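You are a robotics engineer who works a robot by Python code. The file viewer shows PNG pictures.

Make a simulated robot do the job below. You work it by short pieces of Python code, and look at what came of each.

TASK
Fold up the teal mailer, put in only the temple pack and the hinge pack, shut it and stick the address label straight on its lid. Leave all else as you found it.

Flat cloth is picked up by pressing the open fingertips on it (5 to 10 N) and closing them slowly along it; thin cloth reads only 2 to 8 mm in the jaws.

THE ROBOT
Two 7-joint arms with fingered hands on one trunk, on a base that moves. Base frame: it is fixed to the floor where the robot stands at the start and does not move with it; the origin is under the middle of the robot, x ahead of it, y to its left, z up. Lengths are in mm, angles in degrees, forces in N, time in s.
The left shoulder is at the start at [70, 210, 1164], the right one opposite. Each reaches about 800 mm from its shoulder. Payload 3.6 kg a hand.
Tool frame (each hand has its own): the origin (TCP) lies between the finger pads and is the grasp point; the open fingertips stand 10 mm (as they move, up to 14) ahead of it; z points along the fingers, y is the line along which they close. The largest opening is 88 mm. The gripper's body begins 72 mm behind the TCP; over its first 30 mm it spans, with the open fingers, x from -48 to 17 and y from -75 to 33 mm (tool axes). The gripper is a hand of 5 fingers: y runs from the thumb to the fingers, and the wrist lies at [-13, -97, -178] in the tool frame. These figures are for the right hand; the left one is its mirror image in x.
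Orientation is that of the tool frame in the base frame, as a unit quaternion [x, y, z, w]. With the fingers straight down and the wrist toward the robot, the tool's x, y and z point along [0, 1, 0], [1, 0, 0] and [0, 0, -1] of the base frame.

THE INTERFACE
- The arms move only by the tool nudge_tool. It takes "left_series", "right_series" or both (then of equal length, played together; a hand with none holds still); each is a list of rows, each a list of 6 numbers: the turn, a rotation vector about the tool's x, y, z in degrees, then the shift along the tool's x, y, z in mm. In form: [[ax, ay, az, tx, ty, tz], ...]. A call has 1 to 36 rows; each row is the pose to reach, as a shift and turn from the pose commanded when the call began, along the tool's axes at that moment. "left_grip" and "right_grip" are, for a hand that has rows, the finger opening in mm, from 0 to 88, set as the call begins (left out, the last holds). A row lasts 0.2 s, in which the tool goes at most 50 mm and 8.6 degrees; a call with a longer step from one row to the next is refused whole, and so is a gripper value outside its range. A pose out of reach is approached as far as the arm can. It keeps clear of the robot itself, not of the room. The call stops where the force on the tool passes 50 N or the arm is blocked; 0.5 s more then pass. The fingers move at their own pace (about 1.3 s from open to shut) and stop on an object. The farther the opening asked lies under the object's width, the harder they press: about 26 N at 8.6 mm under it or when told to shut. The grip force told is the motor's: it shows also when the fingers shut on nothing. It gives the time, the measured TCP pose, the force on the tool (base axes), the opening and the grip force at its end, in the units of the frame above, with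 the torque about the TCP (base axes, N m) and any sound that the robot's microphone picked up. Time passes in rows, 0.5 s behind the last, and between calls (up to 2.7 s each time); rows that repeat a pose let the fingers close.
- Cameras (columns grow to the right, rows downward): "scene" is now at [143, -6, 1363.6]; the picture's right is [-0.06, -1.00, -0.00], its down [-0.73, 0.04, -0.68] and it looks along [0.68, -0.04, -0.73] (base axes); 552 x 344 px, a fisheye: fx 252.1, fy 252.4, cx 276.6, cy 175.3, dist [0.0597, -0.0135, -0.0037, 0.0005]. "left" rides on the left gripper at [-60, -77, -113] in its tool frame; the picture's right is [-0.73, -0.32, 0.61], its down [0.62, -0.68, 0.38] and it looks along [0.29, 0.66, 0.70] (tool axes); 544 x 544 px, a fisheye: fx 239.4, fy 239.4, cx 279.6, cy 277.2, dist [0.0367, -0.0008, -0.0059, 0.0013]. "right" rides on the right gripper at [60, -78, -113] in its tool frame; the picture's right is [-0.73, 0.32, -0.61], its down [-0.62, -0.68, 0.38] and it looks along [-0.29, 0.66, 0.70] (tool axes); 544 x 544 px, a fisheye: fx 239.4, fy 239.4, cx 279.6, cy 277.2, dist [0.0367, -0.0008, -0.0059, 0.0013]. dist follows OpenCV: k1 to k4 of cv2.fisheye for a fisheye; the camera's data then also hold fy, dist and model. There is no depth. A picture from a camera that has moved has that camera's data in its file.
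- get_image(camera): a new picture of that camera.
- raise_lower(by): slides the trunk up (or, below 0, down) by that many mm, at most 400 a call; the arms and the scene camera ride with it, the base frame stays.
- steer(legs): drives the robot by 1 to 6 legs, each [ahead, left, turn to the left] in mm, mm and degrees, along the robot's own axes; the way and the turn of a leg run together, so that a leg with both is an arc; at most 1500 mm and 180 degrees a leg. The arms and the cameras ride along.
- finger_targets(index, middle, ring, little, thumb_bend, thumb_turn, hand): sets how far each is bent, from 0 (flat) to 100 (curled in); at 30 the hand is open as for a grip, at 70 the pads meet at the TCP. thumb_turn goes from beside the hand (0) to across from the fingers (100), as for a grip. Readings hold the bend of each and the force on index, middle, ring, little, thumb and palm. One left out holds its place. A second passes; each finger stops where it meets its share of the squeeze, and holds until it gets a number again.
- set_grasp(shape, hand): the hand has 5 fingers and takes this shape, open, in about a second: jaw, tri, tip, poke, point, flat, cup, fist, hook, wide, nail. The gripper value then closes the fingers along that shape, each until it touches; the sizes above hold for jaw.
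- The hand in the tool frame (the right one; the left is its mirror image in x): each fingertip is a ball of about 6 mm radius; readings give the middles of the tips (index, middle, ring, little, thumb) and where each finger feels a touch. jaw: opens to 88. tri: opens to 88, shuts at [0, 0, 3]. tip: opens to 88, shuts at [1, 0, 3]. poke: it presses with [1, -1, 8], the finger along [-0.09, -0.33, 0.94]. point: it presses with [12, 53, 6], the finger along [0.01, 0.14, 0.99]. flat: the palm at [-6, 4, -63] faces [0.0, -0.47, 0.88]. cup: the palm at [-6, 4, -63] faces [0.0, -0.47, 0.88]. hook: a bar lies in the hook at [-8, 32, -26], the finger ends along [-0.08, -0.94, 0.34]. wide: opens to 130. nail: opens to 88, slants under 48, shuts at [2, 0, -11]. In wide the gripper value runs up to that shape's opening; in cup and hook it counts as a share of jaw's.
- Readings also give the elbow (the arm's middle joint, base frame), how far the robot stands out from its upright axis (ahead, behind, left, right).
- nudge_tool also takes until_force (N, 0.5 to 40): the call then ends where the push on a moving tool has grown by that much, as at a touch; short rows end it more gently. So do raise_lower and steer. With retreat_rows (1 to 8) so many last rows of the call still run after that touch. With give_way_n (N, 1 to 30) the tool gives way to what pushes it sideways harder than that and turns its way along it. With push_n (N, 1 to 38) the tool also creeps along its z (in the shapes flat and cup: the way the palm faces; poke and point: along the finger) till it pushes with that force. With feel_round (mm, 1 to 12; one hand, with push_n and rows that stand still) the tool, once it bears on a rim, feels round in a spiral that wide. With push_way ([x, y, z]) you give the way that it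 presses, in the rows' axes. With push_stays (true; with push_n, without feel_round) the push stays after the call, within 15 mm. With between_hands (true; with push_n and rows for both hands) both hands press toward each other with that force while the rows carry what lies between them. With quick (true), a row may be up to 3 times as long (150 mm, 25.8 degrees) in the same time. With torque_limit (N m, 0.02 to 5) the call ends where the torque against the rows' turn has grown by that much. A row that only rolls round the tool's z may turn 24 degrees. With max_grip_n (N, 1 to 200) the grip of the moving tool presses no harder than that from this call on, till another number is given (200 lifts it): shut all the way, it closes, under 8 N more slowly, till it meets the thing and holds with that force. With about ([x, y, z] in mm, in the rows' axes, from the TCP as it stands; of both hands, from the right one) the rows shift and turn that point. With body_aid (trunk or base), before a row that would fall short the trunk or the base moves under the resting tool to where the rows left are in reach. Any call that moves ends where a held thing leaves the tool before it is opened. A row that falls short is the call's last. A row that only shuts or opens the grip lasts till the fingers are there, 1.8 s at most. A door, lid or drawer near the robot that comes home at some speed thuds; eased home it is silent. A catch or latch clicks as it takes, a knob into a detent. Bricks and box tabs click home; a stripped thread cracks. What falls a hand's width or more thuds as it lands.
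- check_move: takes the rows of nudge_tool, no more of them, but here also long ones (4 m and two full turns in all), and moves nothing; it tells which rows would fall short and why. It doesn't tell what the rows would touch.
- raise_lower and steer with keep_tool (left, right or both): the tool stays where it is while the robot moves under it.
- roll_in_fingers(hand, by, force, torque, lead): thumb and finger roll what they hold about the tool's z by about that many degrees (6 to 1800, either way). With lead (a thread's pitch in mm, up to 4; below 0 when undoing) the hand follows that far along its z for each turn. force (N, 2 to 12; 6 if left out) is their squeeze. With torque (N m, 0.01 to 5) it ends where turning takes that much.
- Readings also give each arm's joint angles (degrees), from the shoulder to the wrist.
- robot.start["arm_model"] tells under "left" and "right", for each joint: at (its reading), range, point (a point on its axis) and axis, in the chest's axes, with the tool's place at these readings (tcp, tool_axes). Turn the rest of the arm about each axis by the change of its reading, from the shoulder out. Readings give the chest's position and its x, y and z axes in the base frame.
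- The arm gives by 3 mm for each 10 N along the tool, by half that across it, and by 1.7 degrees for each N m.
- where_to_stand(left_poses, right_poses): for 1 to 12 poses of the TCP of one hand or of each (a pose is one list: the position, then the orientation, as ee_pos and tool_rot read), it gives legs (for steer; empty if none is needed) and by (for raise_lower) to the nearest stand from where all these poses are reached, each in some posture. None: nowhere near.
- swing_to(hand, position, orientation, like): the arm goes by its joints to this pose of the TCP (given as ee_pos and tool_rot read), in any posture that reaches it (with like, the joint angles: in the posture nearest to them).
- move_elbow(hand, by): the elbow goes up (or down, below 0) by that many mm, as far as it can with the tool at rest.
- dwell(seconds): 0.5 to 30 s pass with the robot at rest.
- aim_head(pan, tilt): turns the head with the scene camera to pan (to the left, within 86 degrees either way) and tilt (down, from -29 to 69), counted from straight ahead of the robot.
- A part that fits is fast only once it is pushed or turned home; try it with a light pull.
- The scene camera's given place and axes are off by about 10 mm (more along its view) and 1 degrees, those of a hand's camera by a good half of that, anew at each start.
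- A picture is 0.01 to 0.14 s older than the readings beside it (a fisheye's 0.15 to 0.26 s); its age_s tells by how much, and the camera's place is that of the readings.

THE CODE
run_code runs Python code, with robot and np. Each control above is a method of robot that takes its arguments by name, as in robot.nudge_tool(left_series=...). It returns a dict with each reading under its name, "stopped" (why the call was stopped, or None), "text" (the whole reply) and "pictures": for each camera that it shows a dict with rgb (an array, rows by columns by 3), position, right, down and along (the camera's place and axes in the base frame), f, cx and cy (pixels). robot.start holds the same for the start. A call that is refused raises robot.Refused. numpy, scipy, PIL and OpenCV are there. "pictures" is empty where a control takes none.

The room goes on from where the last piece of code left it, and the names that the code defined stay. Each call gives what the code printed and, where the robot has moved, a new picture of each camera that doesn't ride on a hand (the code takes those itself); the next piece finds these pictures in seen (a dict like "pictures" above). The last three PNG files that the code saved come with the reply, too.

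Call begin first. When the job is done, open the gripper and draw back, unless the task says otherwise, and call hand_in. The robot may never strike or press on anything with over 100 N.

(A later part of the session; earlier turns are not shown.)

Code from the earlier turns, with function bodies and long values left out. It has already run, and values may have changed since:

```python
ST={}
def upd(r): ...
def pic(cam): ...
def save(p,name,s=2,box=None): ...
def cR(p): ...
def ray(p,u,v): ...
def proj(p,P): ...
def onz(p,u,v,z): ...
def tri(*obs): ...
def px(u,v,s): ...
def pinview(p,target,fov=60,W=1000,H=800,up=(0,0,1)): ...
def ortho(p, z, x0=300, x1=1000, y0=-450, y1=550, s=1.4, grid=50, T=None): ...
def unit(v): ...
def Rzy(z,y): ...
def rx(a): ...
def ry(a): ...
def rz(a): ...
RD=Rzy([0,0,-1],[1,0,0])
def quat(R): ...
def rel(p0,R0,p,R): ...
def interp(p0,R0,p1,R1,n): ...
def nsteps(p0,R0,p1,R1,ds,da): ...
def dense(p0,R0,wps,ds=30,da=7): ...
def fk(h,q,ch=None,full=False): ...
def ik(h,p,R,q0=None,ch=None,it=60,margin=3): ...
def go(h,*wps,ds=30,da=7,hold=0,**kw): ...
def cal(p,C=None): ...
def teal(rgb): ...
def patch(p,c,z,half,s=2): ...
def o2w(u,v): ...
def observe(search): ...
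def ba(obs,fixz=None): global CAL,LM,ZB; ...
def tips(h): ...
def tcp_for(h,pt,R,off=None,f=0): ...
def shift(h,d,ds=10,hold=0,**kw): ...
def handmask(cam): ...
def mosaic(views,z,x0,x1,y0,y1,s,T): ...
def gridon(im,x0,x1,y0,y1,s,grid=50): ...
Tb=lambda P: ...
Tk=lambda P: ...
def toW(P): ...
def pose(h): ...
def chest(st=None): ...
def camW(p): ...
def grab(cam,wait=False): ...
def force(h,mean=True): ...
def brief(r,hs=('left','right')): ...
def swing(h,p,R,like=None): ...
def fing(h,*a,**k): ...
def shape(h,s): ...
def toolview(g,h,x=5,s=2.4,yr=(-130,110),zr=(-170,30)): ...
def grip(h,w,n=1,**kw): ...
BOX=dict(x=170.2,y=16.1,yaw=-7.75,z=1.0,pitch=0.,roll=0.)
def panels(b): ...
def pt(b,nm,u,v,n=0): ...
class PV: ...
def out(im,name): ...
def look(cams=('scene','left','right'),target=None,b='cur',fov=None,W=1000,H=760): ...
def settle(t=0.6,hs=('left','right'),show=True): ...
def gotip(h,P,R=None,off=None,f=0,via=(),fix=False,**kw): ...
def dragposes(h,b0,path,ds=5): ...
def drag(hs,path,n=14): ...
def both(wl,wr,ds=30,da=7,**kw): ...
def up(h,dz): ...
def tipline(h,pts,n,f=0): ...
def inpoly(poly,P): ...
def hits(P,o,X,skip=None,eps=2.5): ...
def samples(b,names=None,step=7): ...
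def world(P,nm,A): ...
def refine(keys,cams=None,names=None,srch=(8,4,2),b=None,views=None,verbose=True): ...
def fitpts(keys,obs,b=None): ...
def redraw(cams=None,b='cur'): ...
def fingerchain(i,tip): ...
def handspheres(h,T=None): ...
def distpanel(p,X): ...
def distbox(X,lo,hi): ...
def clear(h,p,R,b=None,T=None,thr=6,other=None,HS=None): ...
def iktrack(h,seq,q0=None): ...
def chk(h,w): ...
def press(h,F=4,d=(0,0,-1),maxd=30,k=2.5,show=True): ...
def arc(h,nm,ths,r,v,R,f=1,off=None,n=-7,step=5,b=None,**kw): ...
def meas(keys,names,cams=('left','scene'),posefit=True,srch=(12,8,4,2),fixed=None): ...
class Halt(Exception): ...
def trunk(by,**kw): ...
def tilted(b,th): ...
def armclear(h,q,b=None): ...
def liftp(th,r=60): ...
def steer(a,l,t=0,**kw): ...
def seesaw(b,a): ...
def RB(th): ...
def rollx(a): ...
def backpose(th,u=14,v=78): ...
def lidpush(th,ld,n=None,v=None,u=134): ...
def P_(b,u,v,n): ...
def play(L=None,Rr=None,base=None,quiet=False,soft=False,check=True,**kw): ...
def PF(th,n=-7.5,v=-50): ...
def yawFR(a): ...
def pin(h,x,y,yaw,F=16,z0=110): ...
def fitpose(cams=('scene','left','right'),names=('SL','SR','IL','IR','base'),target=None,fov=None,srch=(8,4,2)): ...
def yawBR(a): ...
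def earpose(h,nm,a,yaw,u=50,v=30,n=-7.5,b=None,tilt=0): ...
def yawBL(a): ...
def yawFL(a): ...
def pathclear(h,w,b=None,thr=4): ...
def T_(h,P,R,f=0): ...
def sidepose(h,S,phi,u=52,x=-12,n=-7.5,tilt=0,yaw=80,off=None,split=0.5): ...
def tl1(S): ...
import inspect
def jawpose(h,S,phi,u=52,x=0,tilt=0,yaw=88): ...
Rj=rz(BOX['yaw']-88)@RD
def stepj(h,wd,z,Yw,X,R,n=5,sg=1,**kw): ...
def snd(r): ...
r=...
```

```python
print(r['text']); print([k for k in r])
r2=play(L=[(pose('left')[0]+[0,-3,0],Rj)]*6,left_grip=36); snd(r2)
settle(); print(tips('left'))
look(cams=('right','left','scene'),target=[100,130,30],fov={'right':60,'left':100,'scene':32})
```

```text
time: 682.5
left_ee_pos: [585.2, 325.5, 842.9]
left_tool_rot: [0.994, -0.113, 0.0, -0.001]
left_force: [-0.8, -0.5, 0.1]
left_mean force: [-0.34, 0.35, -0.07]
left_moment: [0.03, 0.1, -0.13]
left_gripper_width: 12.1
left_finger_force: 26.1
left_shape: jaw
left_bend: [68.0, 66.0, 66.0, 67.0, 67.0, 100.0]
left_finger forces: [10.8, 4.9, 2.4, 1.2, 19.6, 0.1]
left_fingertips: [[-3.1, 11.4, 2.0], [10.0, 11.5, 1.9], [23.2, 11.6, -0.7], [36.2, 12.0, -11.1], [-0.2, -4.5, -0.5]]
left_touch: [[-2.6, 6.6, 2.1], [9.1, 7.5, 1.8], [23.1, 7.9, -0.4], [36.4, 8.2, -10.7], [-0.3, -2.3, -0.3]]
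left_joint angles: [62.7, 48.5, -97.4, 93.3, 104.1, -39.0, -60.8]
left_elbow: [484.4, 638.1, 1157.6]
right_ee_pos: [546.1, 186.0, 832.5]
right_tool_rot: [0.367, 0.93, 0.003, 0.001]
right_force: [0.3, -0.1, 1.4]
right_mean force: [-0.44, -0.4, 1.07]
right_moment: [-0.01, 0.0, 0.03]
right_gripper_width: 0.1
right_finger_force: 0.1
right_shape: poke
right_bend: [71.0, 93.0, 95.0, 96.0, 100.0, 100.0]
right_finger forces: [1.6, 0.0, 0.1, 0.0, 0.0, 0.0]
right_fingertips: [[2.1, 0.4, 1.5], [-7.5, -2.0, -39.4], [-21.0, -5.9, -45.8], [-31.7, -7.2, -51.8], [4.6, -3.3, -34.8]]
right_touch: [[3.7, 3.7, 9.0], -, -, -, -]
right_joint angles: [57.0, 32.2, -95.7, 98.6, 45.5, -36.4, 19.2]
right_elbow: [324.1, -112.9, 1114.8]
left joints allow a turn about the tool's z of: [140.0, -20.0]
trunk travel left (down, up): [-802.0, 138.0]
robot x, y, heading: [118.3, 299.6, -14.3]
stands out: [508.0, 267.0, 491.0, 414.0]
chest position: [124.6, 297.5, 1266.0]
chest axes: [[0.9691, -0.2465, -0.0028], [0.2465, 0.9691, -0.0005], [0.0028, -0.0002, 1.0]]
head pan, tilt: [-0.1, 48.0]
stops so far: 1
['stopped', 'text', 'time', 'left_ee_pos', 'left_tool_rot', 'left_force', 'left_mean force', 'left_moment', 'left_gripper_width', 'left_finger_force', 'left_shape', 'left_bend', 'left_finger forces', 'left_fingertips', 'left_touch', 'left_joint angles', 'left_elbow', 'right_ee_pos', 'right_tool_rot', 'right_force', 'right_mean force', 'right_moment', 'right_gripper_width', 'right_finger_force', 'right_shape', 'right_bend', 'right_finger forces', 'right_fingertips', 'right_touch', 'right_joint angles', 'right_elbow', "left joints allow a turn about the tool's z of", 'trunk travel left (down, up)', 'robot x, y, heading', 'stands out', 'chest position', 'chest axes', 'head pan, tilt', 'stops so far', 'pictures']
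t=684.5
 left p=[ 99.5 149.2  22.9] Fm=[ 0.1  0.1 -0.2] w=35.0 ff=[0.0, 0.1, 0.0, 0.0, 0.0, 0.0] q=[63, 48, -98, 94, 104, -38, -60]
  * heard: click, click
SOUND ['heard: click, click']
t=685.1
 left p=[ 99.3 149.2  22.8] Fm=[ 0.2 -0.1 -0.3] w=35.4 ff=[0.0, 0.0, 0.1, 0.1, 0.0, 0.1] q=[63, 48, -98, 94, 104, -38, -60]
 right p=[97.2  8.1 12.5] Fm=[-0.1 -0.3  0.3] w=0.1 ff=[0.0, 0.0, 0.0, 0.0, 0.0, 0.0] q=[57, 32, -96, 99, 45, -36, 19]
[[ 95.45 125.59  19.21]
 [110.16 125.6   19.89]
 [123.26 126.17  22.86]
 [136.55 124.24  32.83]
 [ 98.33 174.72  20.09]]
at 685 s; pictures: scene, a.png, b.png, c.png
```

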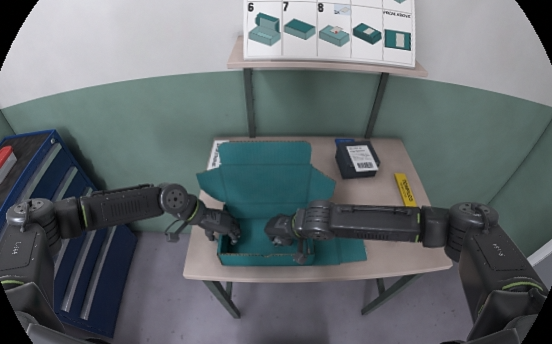

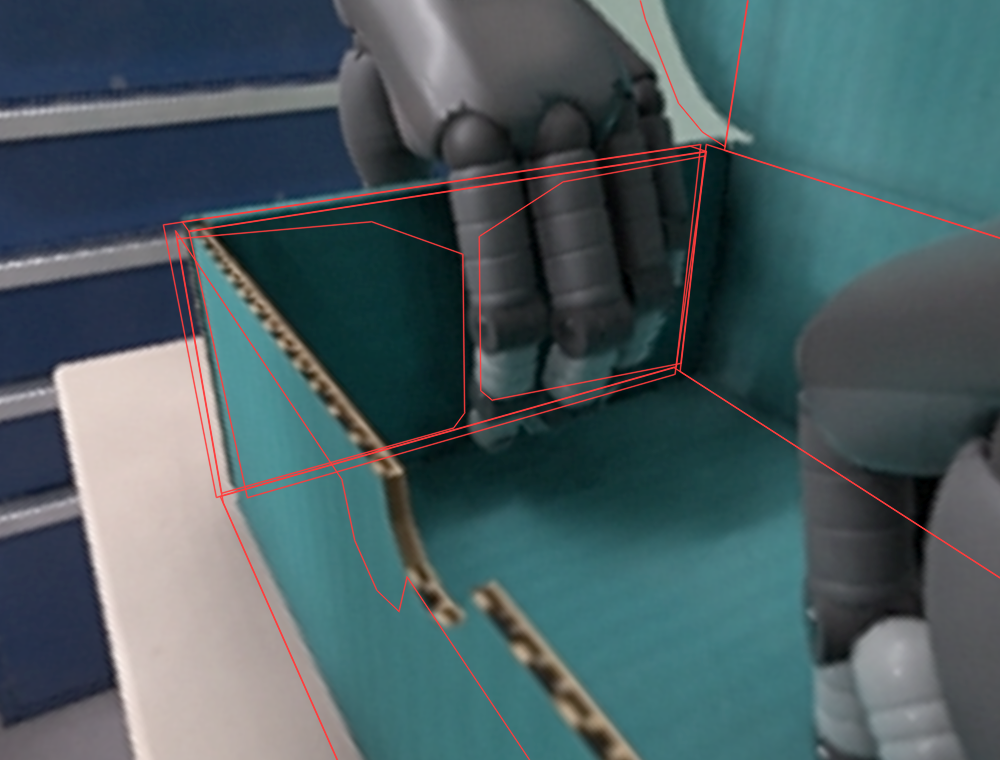

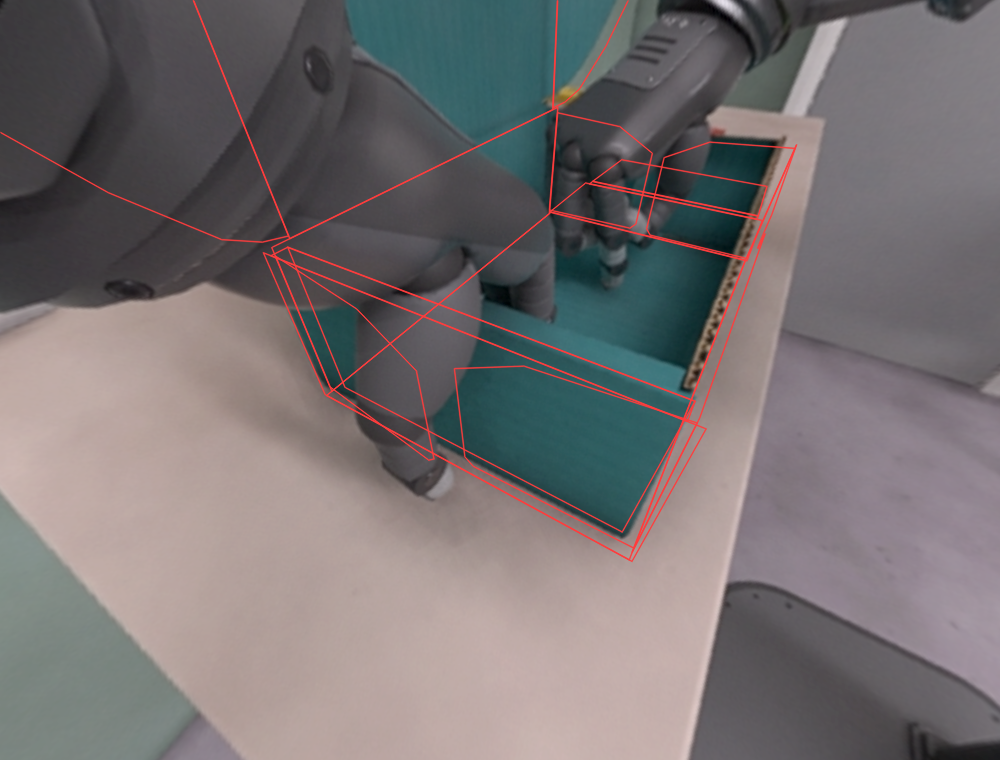

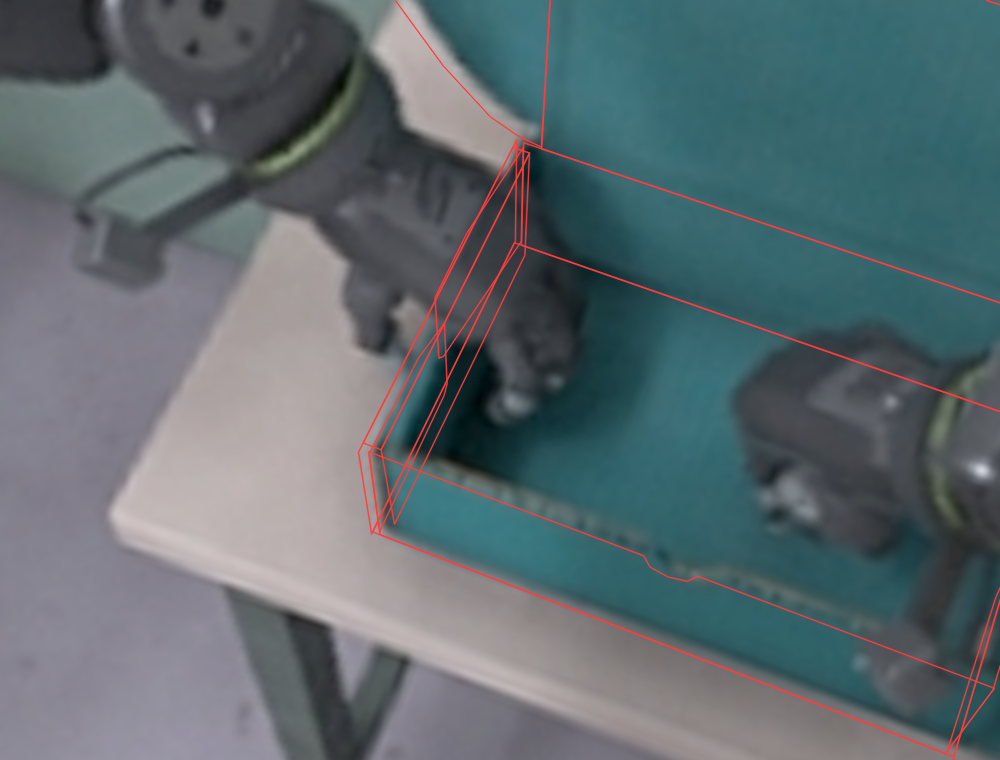

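```python
p,R=pose('right')
w=[(p+[-3,0,60],R),(p+[-15,-20,130],R),(np.array([30,-200,170.]),rz(60)@RD)]
BOX.update(x=107,y=32,RL=90,IL=90,SL=90,BL=90,FL=90)
pathclear('right',w)
go('right',*w,quiet=True)
look(target=[110,-20,60],fov={'right':95,'left':100,'scene':50})
refine('x y yaw F B lid WR',srch=(8,4,2))
redraw(['scene','left','right'])
```

```text
right path: []  []
{'x': 109.6, 'y': 32.8, 'yaw': 0.4, 'F': 90.6, 'B': 89.9, 'lid': -2.9, 'WR': 24.0} n [673, 268, 639] med 0.48
at 689 s; pictures: scene, a.png, b.png, c.png
```

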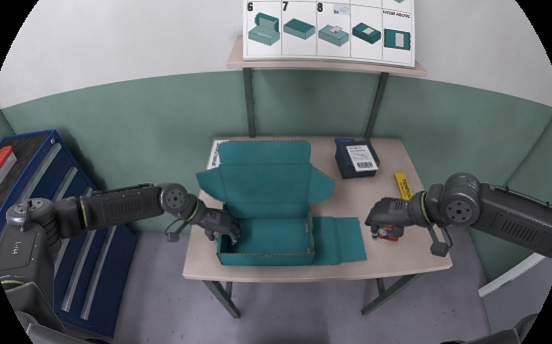

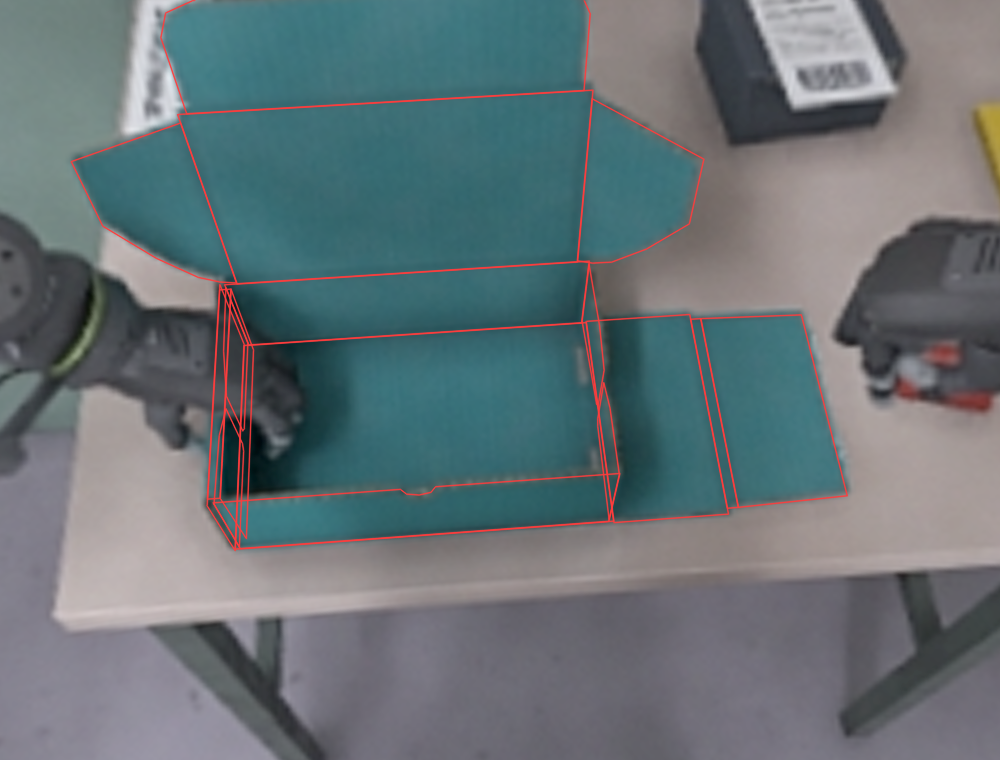

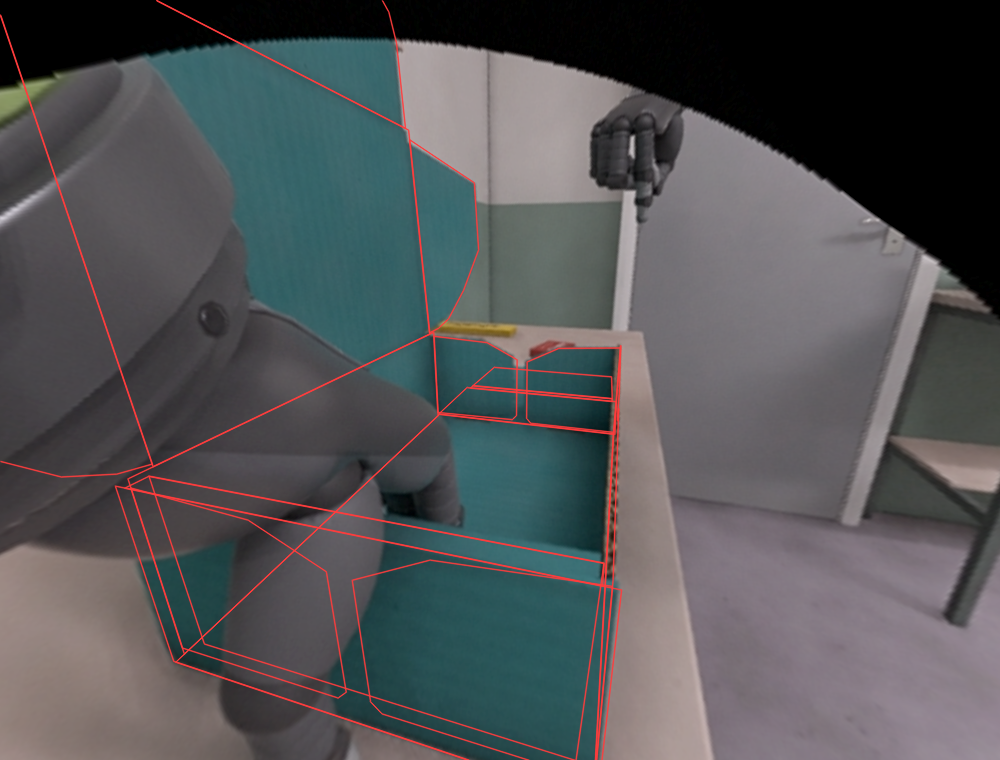

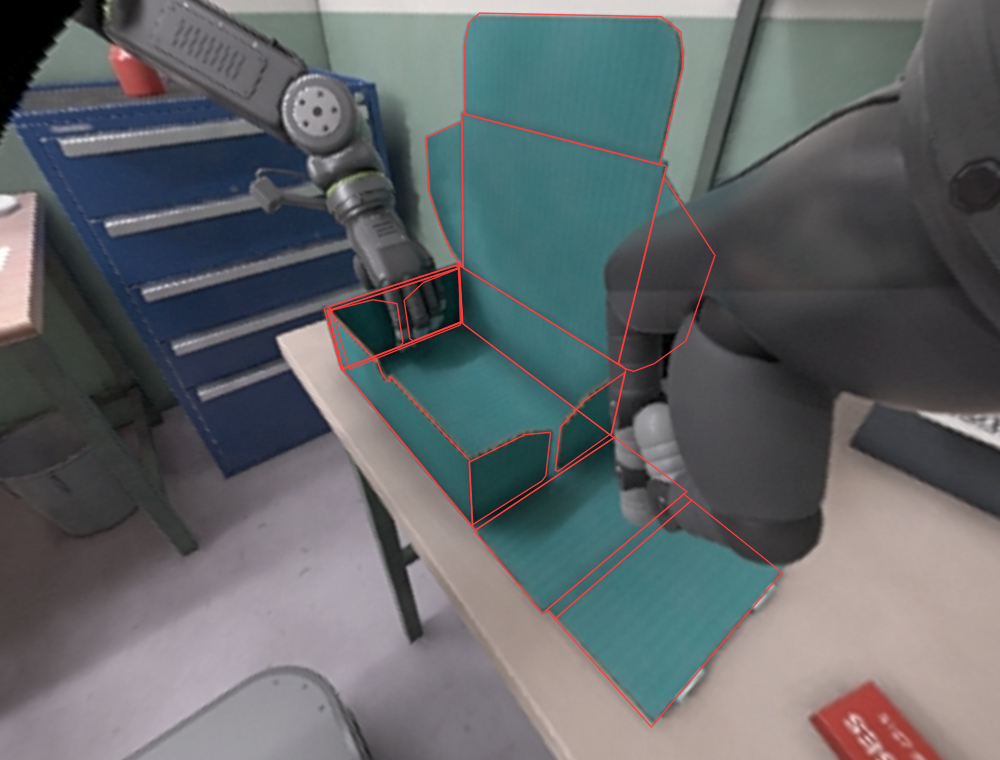

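```python
def boxR(b): return rz(b['yaw'])
def carry(h,b0,b1,n=10,lift=0):
    p,R=pose(h); o0=np.array([b0['x'],b0['y'],0]); w=[]
    for k in range(1,n+1):
        t=k/n; o=o0+(np.array([b1['x'],b1['y'],0])-o0)*t; Q=rz((b1['yaw']-b0['yaw'])*t)
        w.append((o+Q@(p-o0)+[0,0,lift],Q@R))
    return w
Rj=rz(BOX['yaw']-89)@RD
go('left',(pt(BOX,'base',-10,115,48),Rj),until_force=6,quiet=True)
grip('left',0,8,max_grip_n=9)
b1=dict(BOX,x=100,y=45,yaw=-25)
w=carry('left',BOX,b1,12)
chk('left',w); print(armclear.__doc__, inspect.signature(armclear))
r=go('left',*w,until_force=8)
BOX.update(x=100,y=45,yaw=-25)
look(target=[80,-20,60],fov={'right':100,'left':100,'scene':55})
refine('x y yaw',srch=(12,6,3))
redraw(['scene','left','right'])
```

```text
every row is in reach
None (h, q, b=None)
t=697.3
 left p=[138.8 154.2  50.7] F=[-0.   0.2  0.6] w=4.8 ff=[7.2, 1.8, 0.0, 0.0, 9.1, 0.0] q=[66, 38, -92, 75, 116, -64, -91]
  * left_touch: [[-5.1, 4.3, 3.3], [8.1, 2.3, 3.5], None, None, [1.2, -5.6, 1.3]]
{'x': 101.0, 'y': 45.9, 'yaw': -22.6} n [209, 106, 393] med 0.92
at 697 s; pictures: scene, a.png, b.png, c.png
```

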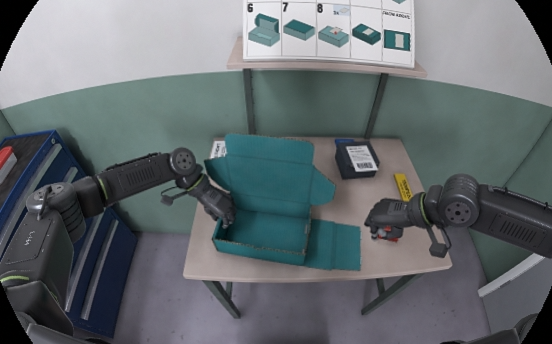

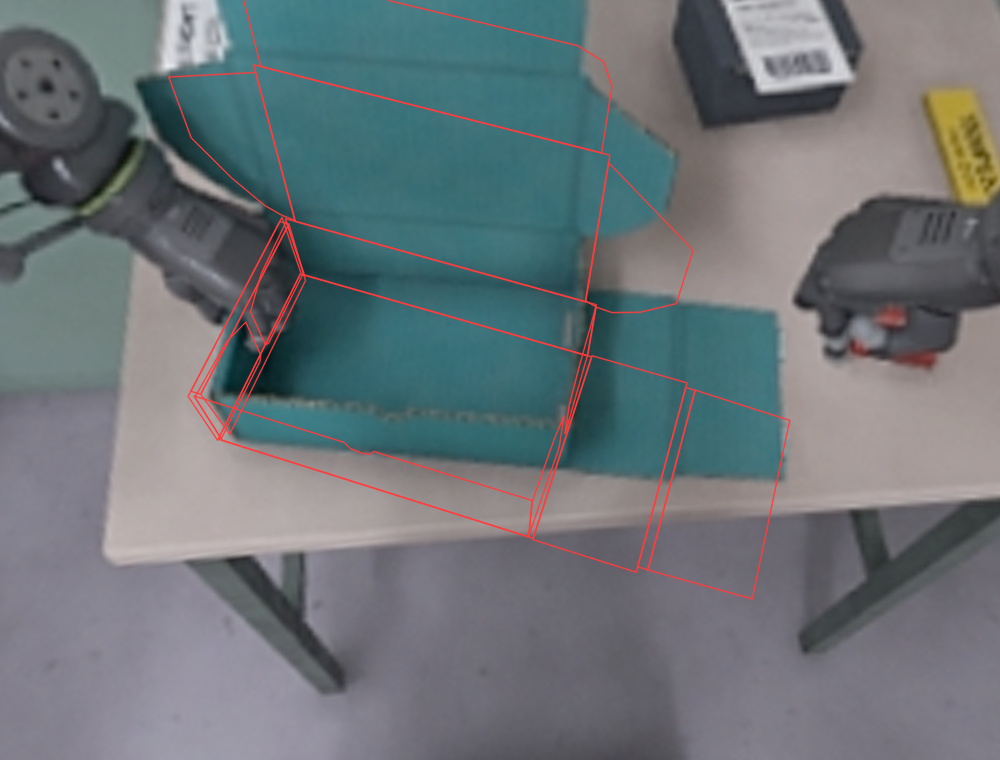

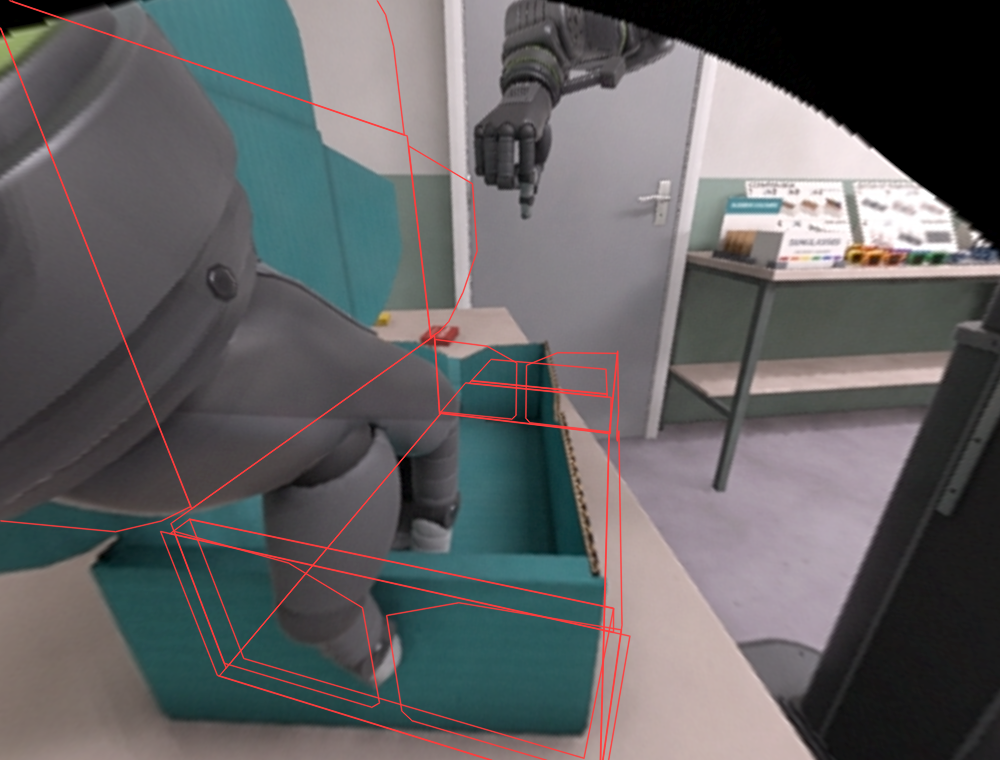

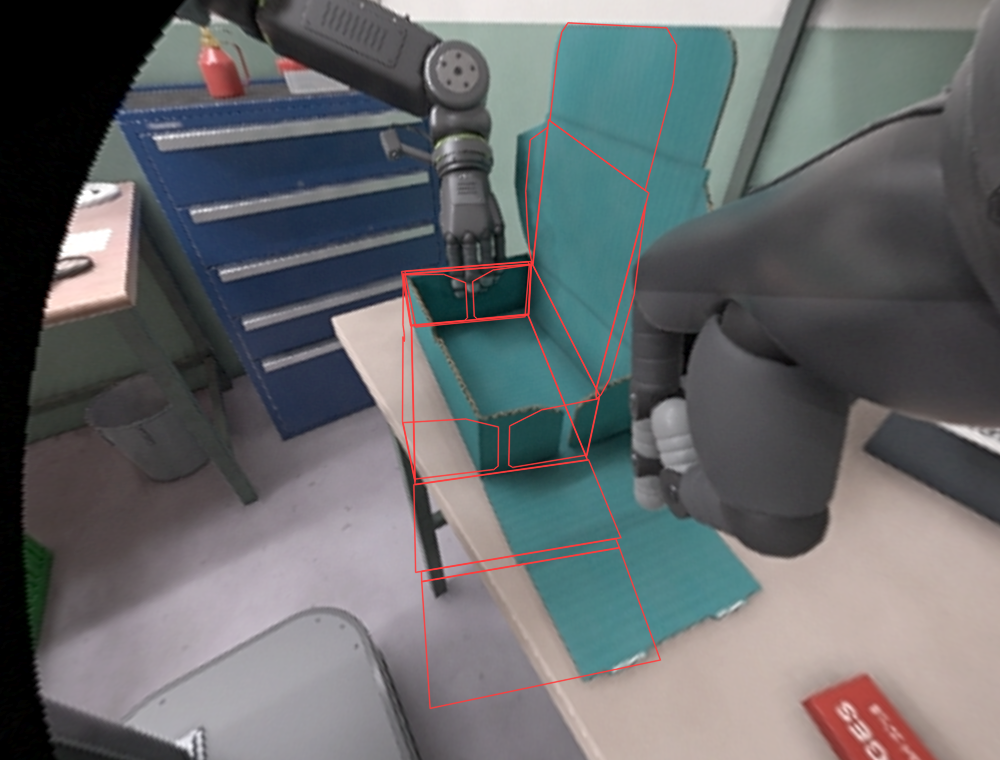

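```python
BOX.update(x=131,y=38,yaw=-8.5)
refine('x y yaw',srch=(12,6,3))
redraw(['scene'])
off=np.array(ST['right_fingertips'][0]); print(off)
pv=pose('left')[0].copy(); pv[2]=0
def rotabout(b,pv,a):
    o=pv+rz(a)@(np.array([b['x'],b['y'],0])-pv); return dict(b,x=o[0],y=o[1],yaw=b['yaw']+a)
R=rz(60)@RD
w=[]
for a in (2.5,0,-4,-8,-12,-25-BOX['yaw']):
    b=rotabout(BOX,pv,a); P=pt(b,'base',-66.5,-70,52); w.append((P-R@off,R)); print(a,np.round(P),clear('right',*w[-1],rotabout(BOX,pv,min(a,0)),other=pose('left')))
w=[(w[0][0]+[0,0,70],R)]+w
pathclear('right',w[:2]); chk('right',w)
```

```text
{'x': 128.9, 'y': 38.5, 'yaw': -10.3} n [661, 285, 658] med 0.6
[ 2.8 -1.5  2.1]
2.5 [ 58. -22.  53.] []
0 [ 51. -18.  53.] ['F/idx3:-0']
-4 [ 39. -12.  53.] ['F/idx3:-0']
-8 [28. -5. 53.] ['F/idx3:-0']
-12 [17.  4. 53.] ['F/idx2:-0']
-14.657184900722367 [10.  9. 53.] ['F/idx2:-1']
right path: []  []
every row is in reach
at 697 s; pictures: scene, a.png
```

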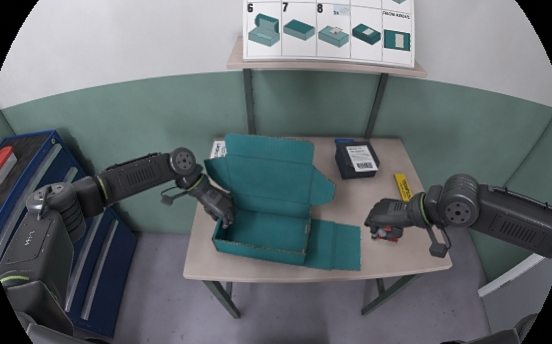

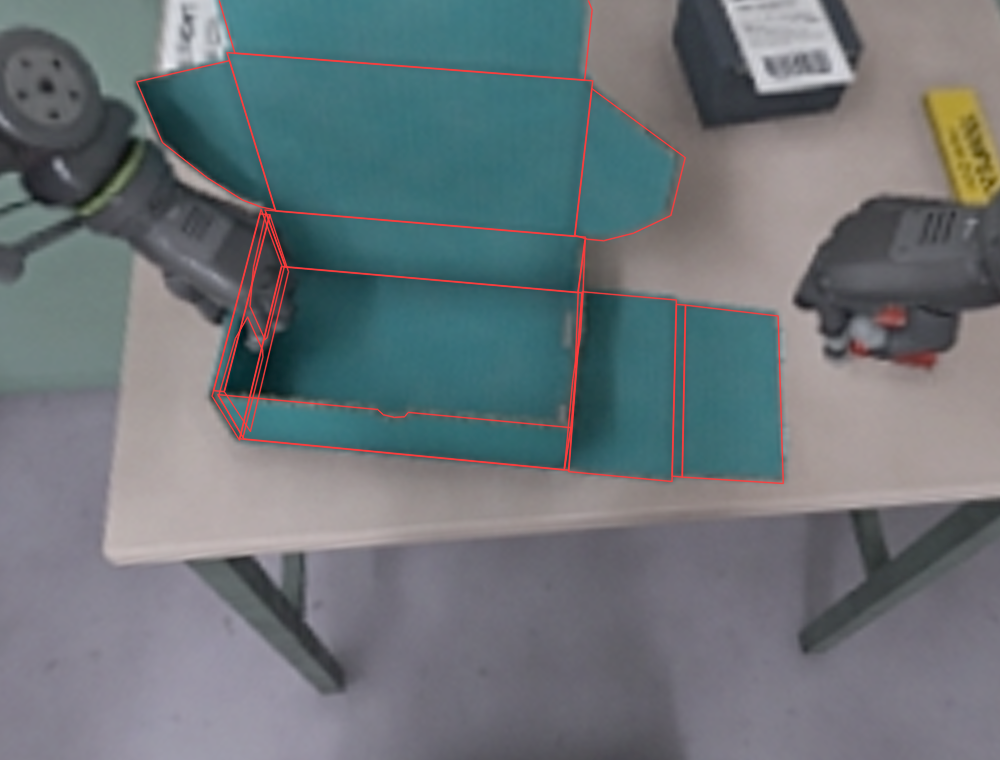

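```python
go('right',*w[:2],quiet=True)
r=go('right',*w[2:],until_force=5)
BOX.update(rotabout(BOX,pv,-25-BOX['yaw']))
p,R=pose('right')
go('right',p+[8,-3,0],p+[8,-3,80],(np.array([0,-190,170.]),R),quiet=True)
look(target=[80,-20,60],fov={'right':100,'left':100,'scene':55})
refine('x y yaw F WR lid',srch=(12,6,3))
redraw(['scene','left','right'])
```

```text
t=702.7
 right p=[17.4 10.2 55.6] F=[ 1.5 -1.4  0.9] w=0.1 ff=[0.9, 0.1, 0.0, 0.0, 1.5, 0.0] q=[53, 38, -93, 120, 31, -50, 34]
  * left_touch: [[-5.5, 3.6, 2.6], [10.3, 3.2, 3.7], [23.2, 3.2, -0.5], [36.3, 2.9, -10.9], [2.7, -6.2, 2.4]]
  * right_touch: [[8.2, 7.1, -17.2], None, None, None, [7.2, -18.0, -17.6]]
{'x': 115.4, 'y': 42.2, 'yaw': -18.0, 'F': 86.6, 'WR': -578.9, 'lid': -2.7} n [621, 203, 546] med 0.66
at 705 s; pictures: scene, a.png, b.png, c.png
```

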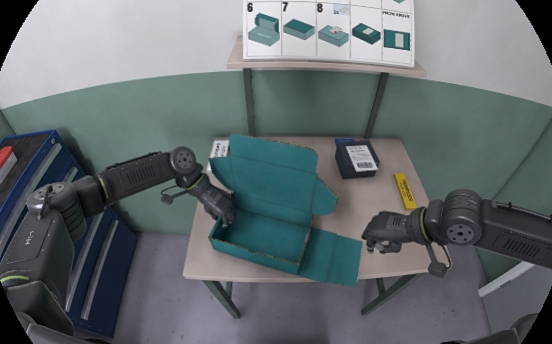

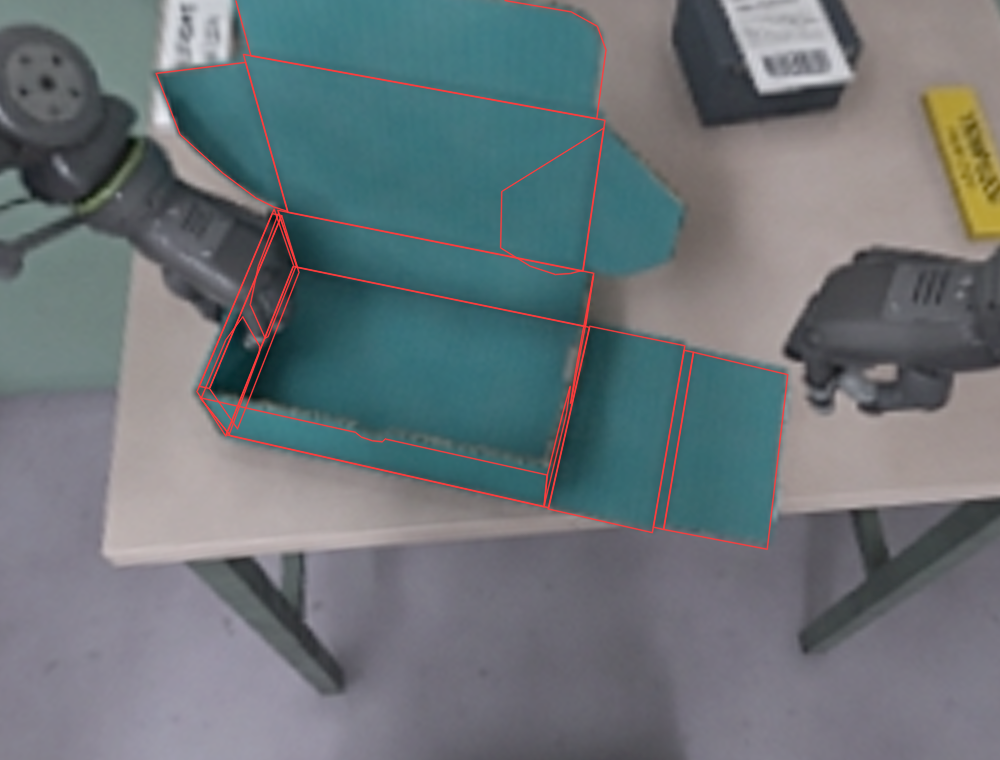

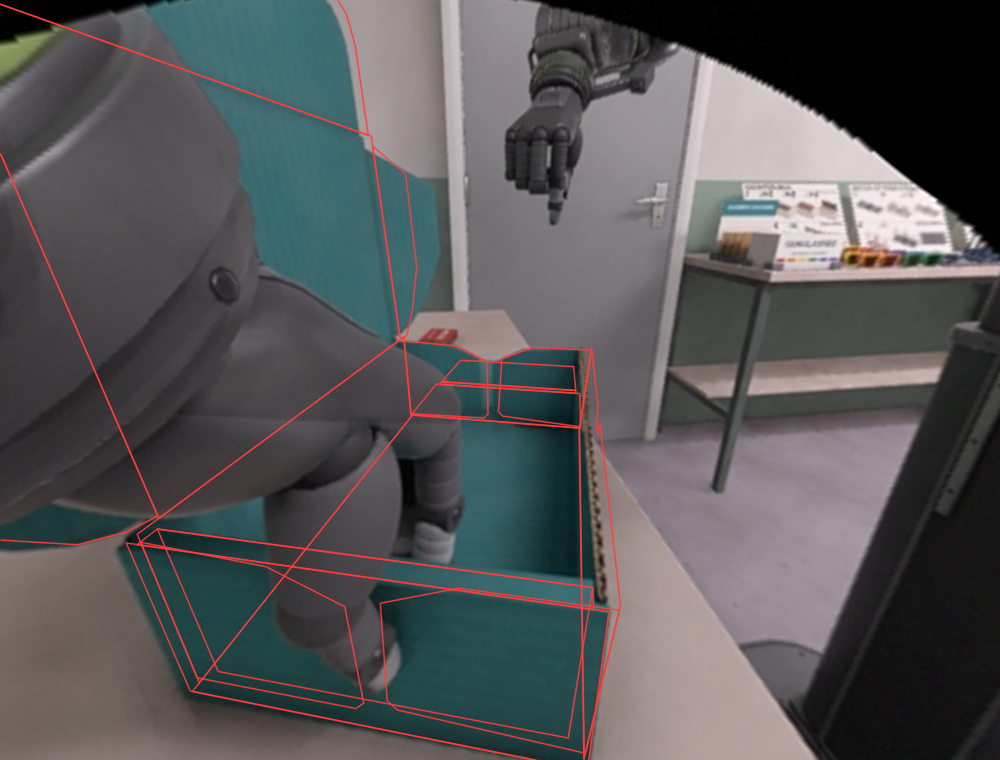

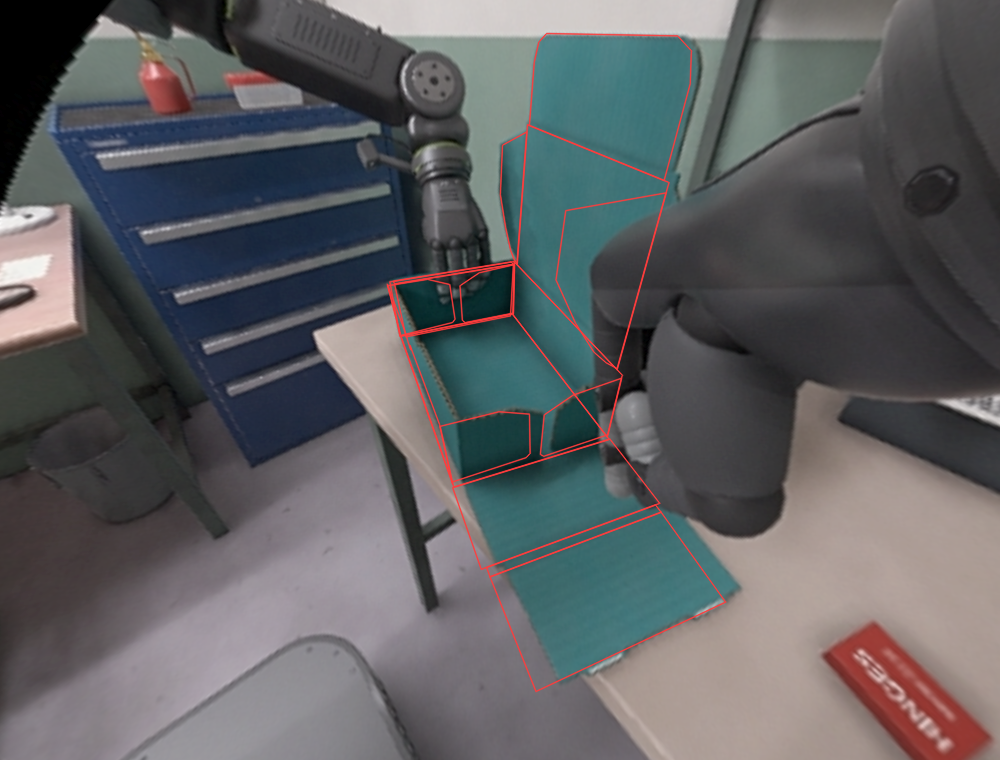

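```python
BOX.update(WR=24,F=90.5,lid=-2.7)
grip('left',13,6)
settle(0.6,show=False)
look(target=[80,-20,60],fov={'right':100,'left':100,'scene':55})
refine('x y yaw',srch=(8,4,2)); refine('x y yaw F WR',srch=(3,2))
redraw(['scene','left','right'])
```

```text
{'x': 120.4, 'y': 41.5, 'yaw': -15.5} n [686, 278, 603] med 0.71
{'x': 120.2, 'y': 41.5, 'yaw': -15.5, 'F': 91.9, 'WR': 21.5} n [691, 277, 605] med 0.63
at 708 s; pictures: scene, a.png, b.png, c.png
```

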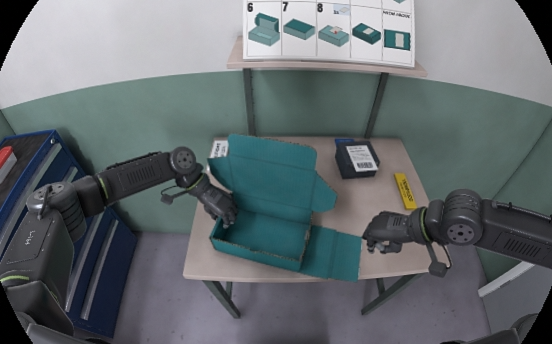

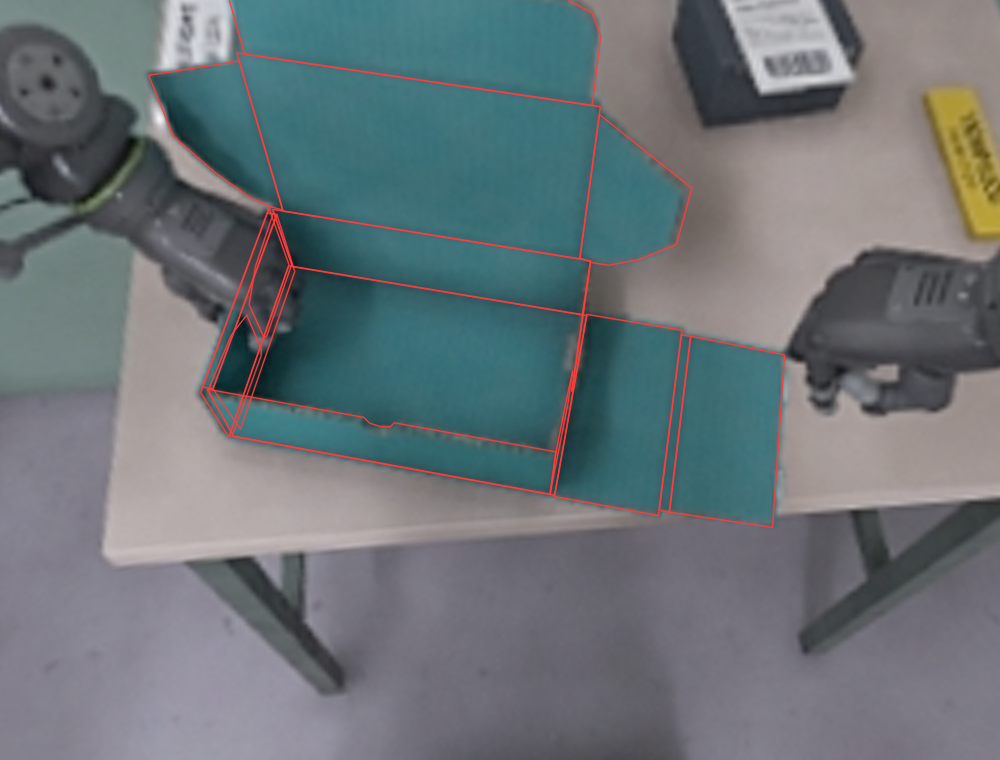

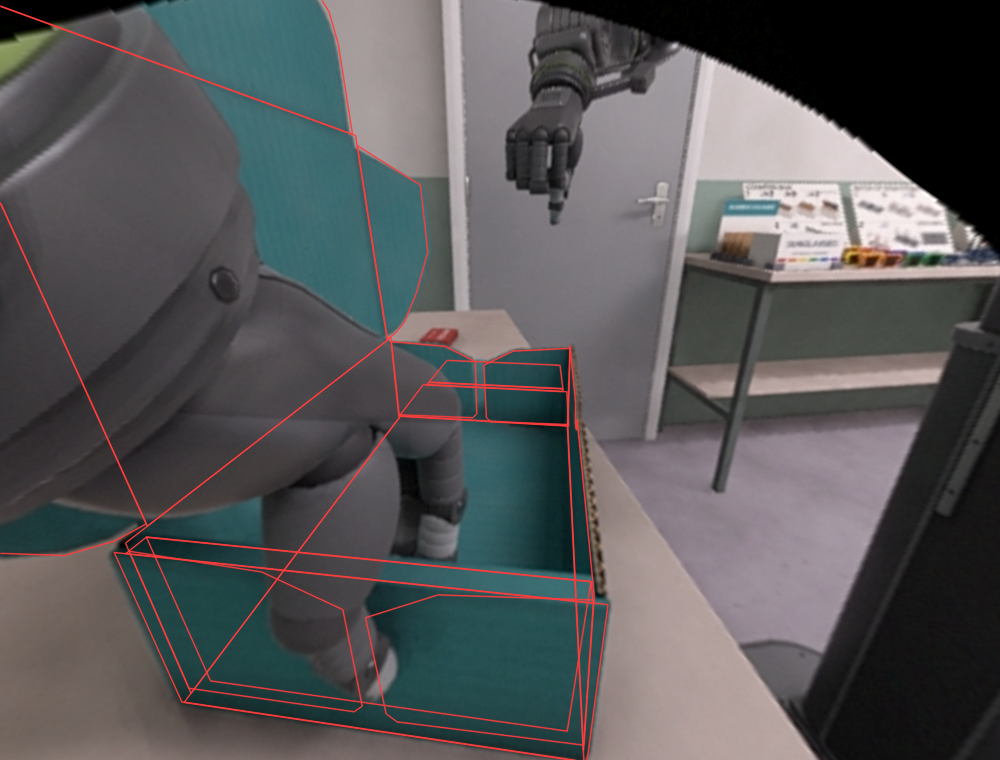

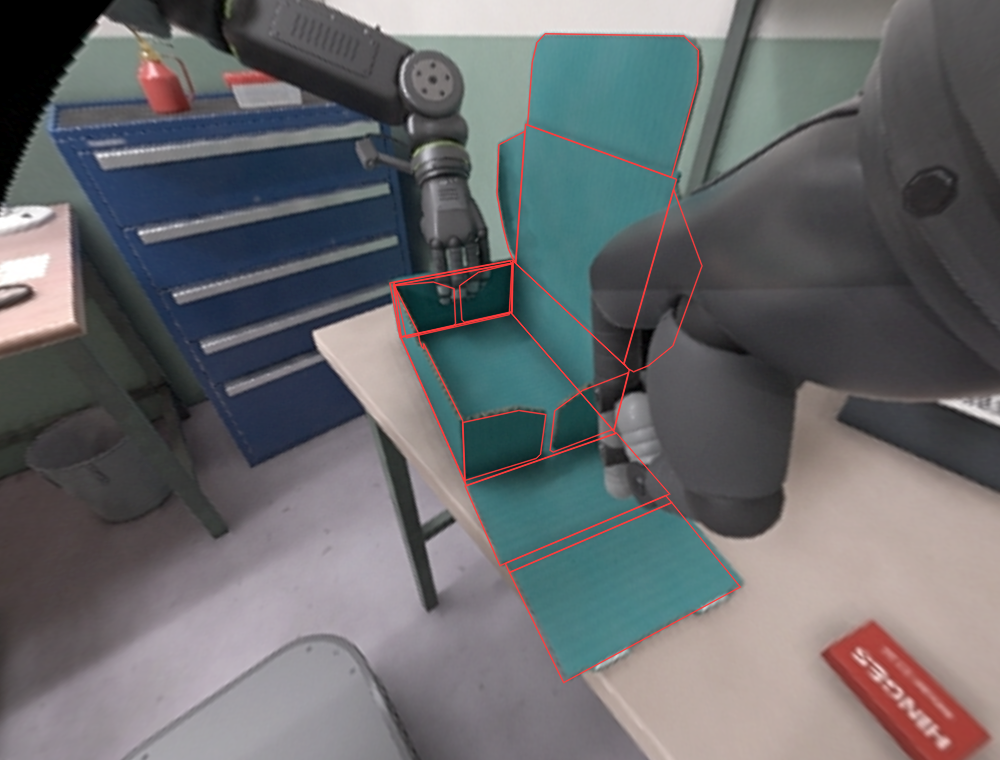

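```python
grip('left',34,6)
p,R=pose('left')
go('left',p+[0,0,70],(np.array([90,190,150.]),rz(-85)@RD),quiet=True)
shape('left','poke')
R=rz(60)@RD
off=np.array(ST['right_fingertips'][0])
P0=pt(BOX,'base',-52,-85,54); d=rz(BOX['yaw']-4)@np.array([-1,0,0.])
w=[(P0-R@off+[0,0,70],R),(P0-R@off,R)]
pathclear('right',w)
go('right',*w,quiet=True)
go('right',w[1][0]+d*46,ds=4,until_force=4)
p,R=pose('right')
go('right',p-d*8,p-d*8+[0,0,80],(np.array([-10,-190,170.]),R),quiet=True,hold=2)
BOX.update(x=98,y=47,yaw=-22)
look(target=[60,-20,60],fov={'right':100,'left':100,'scene':55})
refine('x y yaw',srch=(14,8,4,2))
redraw(['scene','left','right'])
```

```text
right path: []  []
t=719.7
 right p=[  5.5 -12.2  56.7] F=[ 0.1  0.4 -0.1] w=0.1 ff=[0.2, 0.0, 0.0, 0.1, 0.0, 0.0] q=[52, 43, -93, 124, 31, -50, 33]
  * right_touch: [[8.7, 3.5, -17.0], None, None, None, None]
{'x': 92.3, 'y': 41.9, 'yaw': -20.3} n [727, 403, 624] med 0.57
at 723 s; pictures: scene, a.png, b.png, c.png
```

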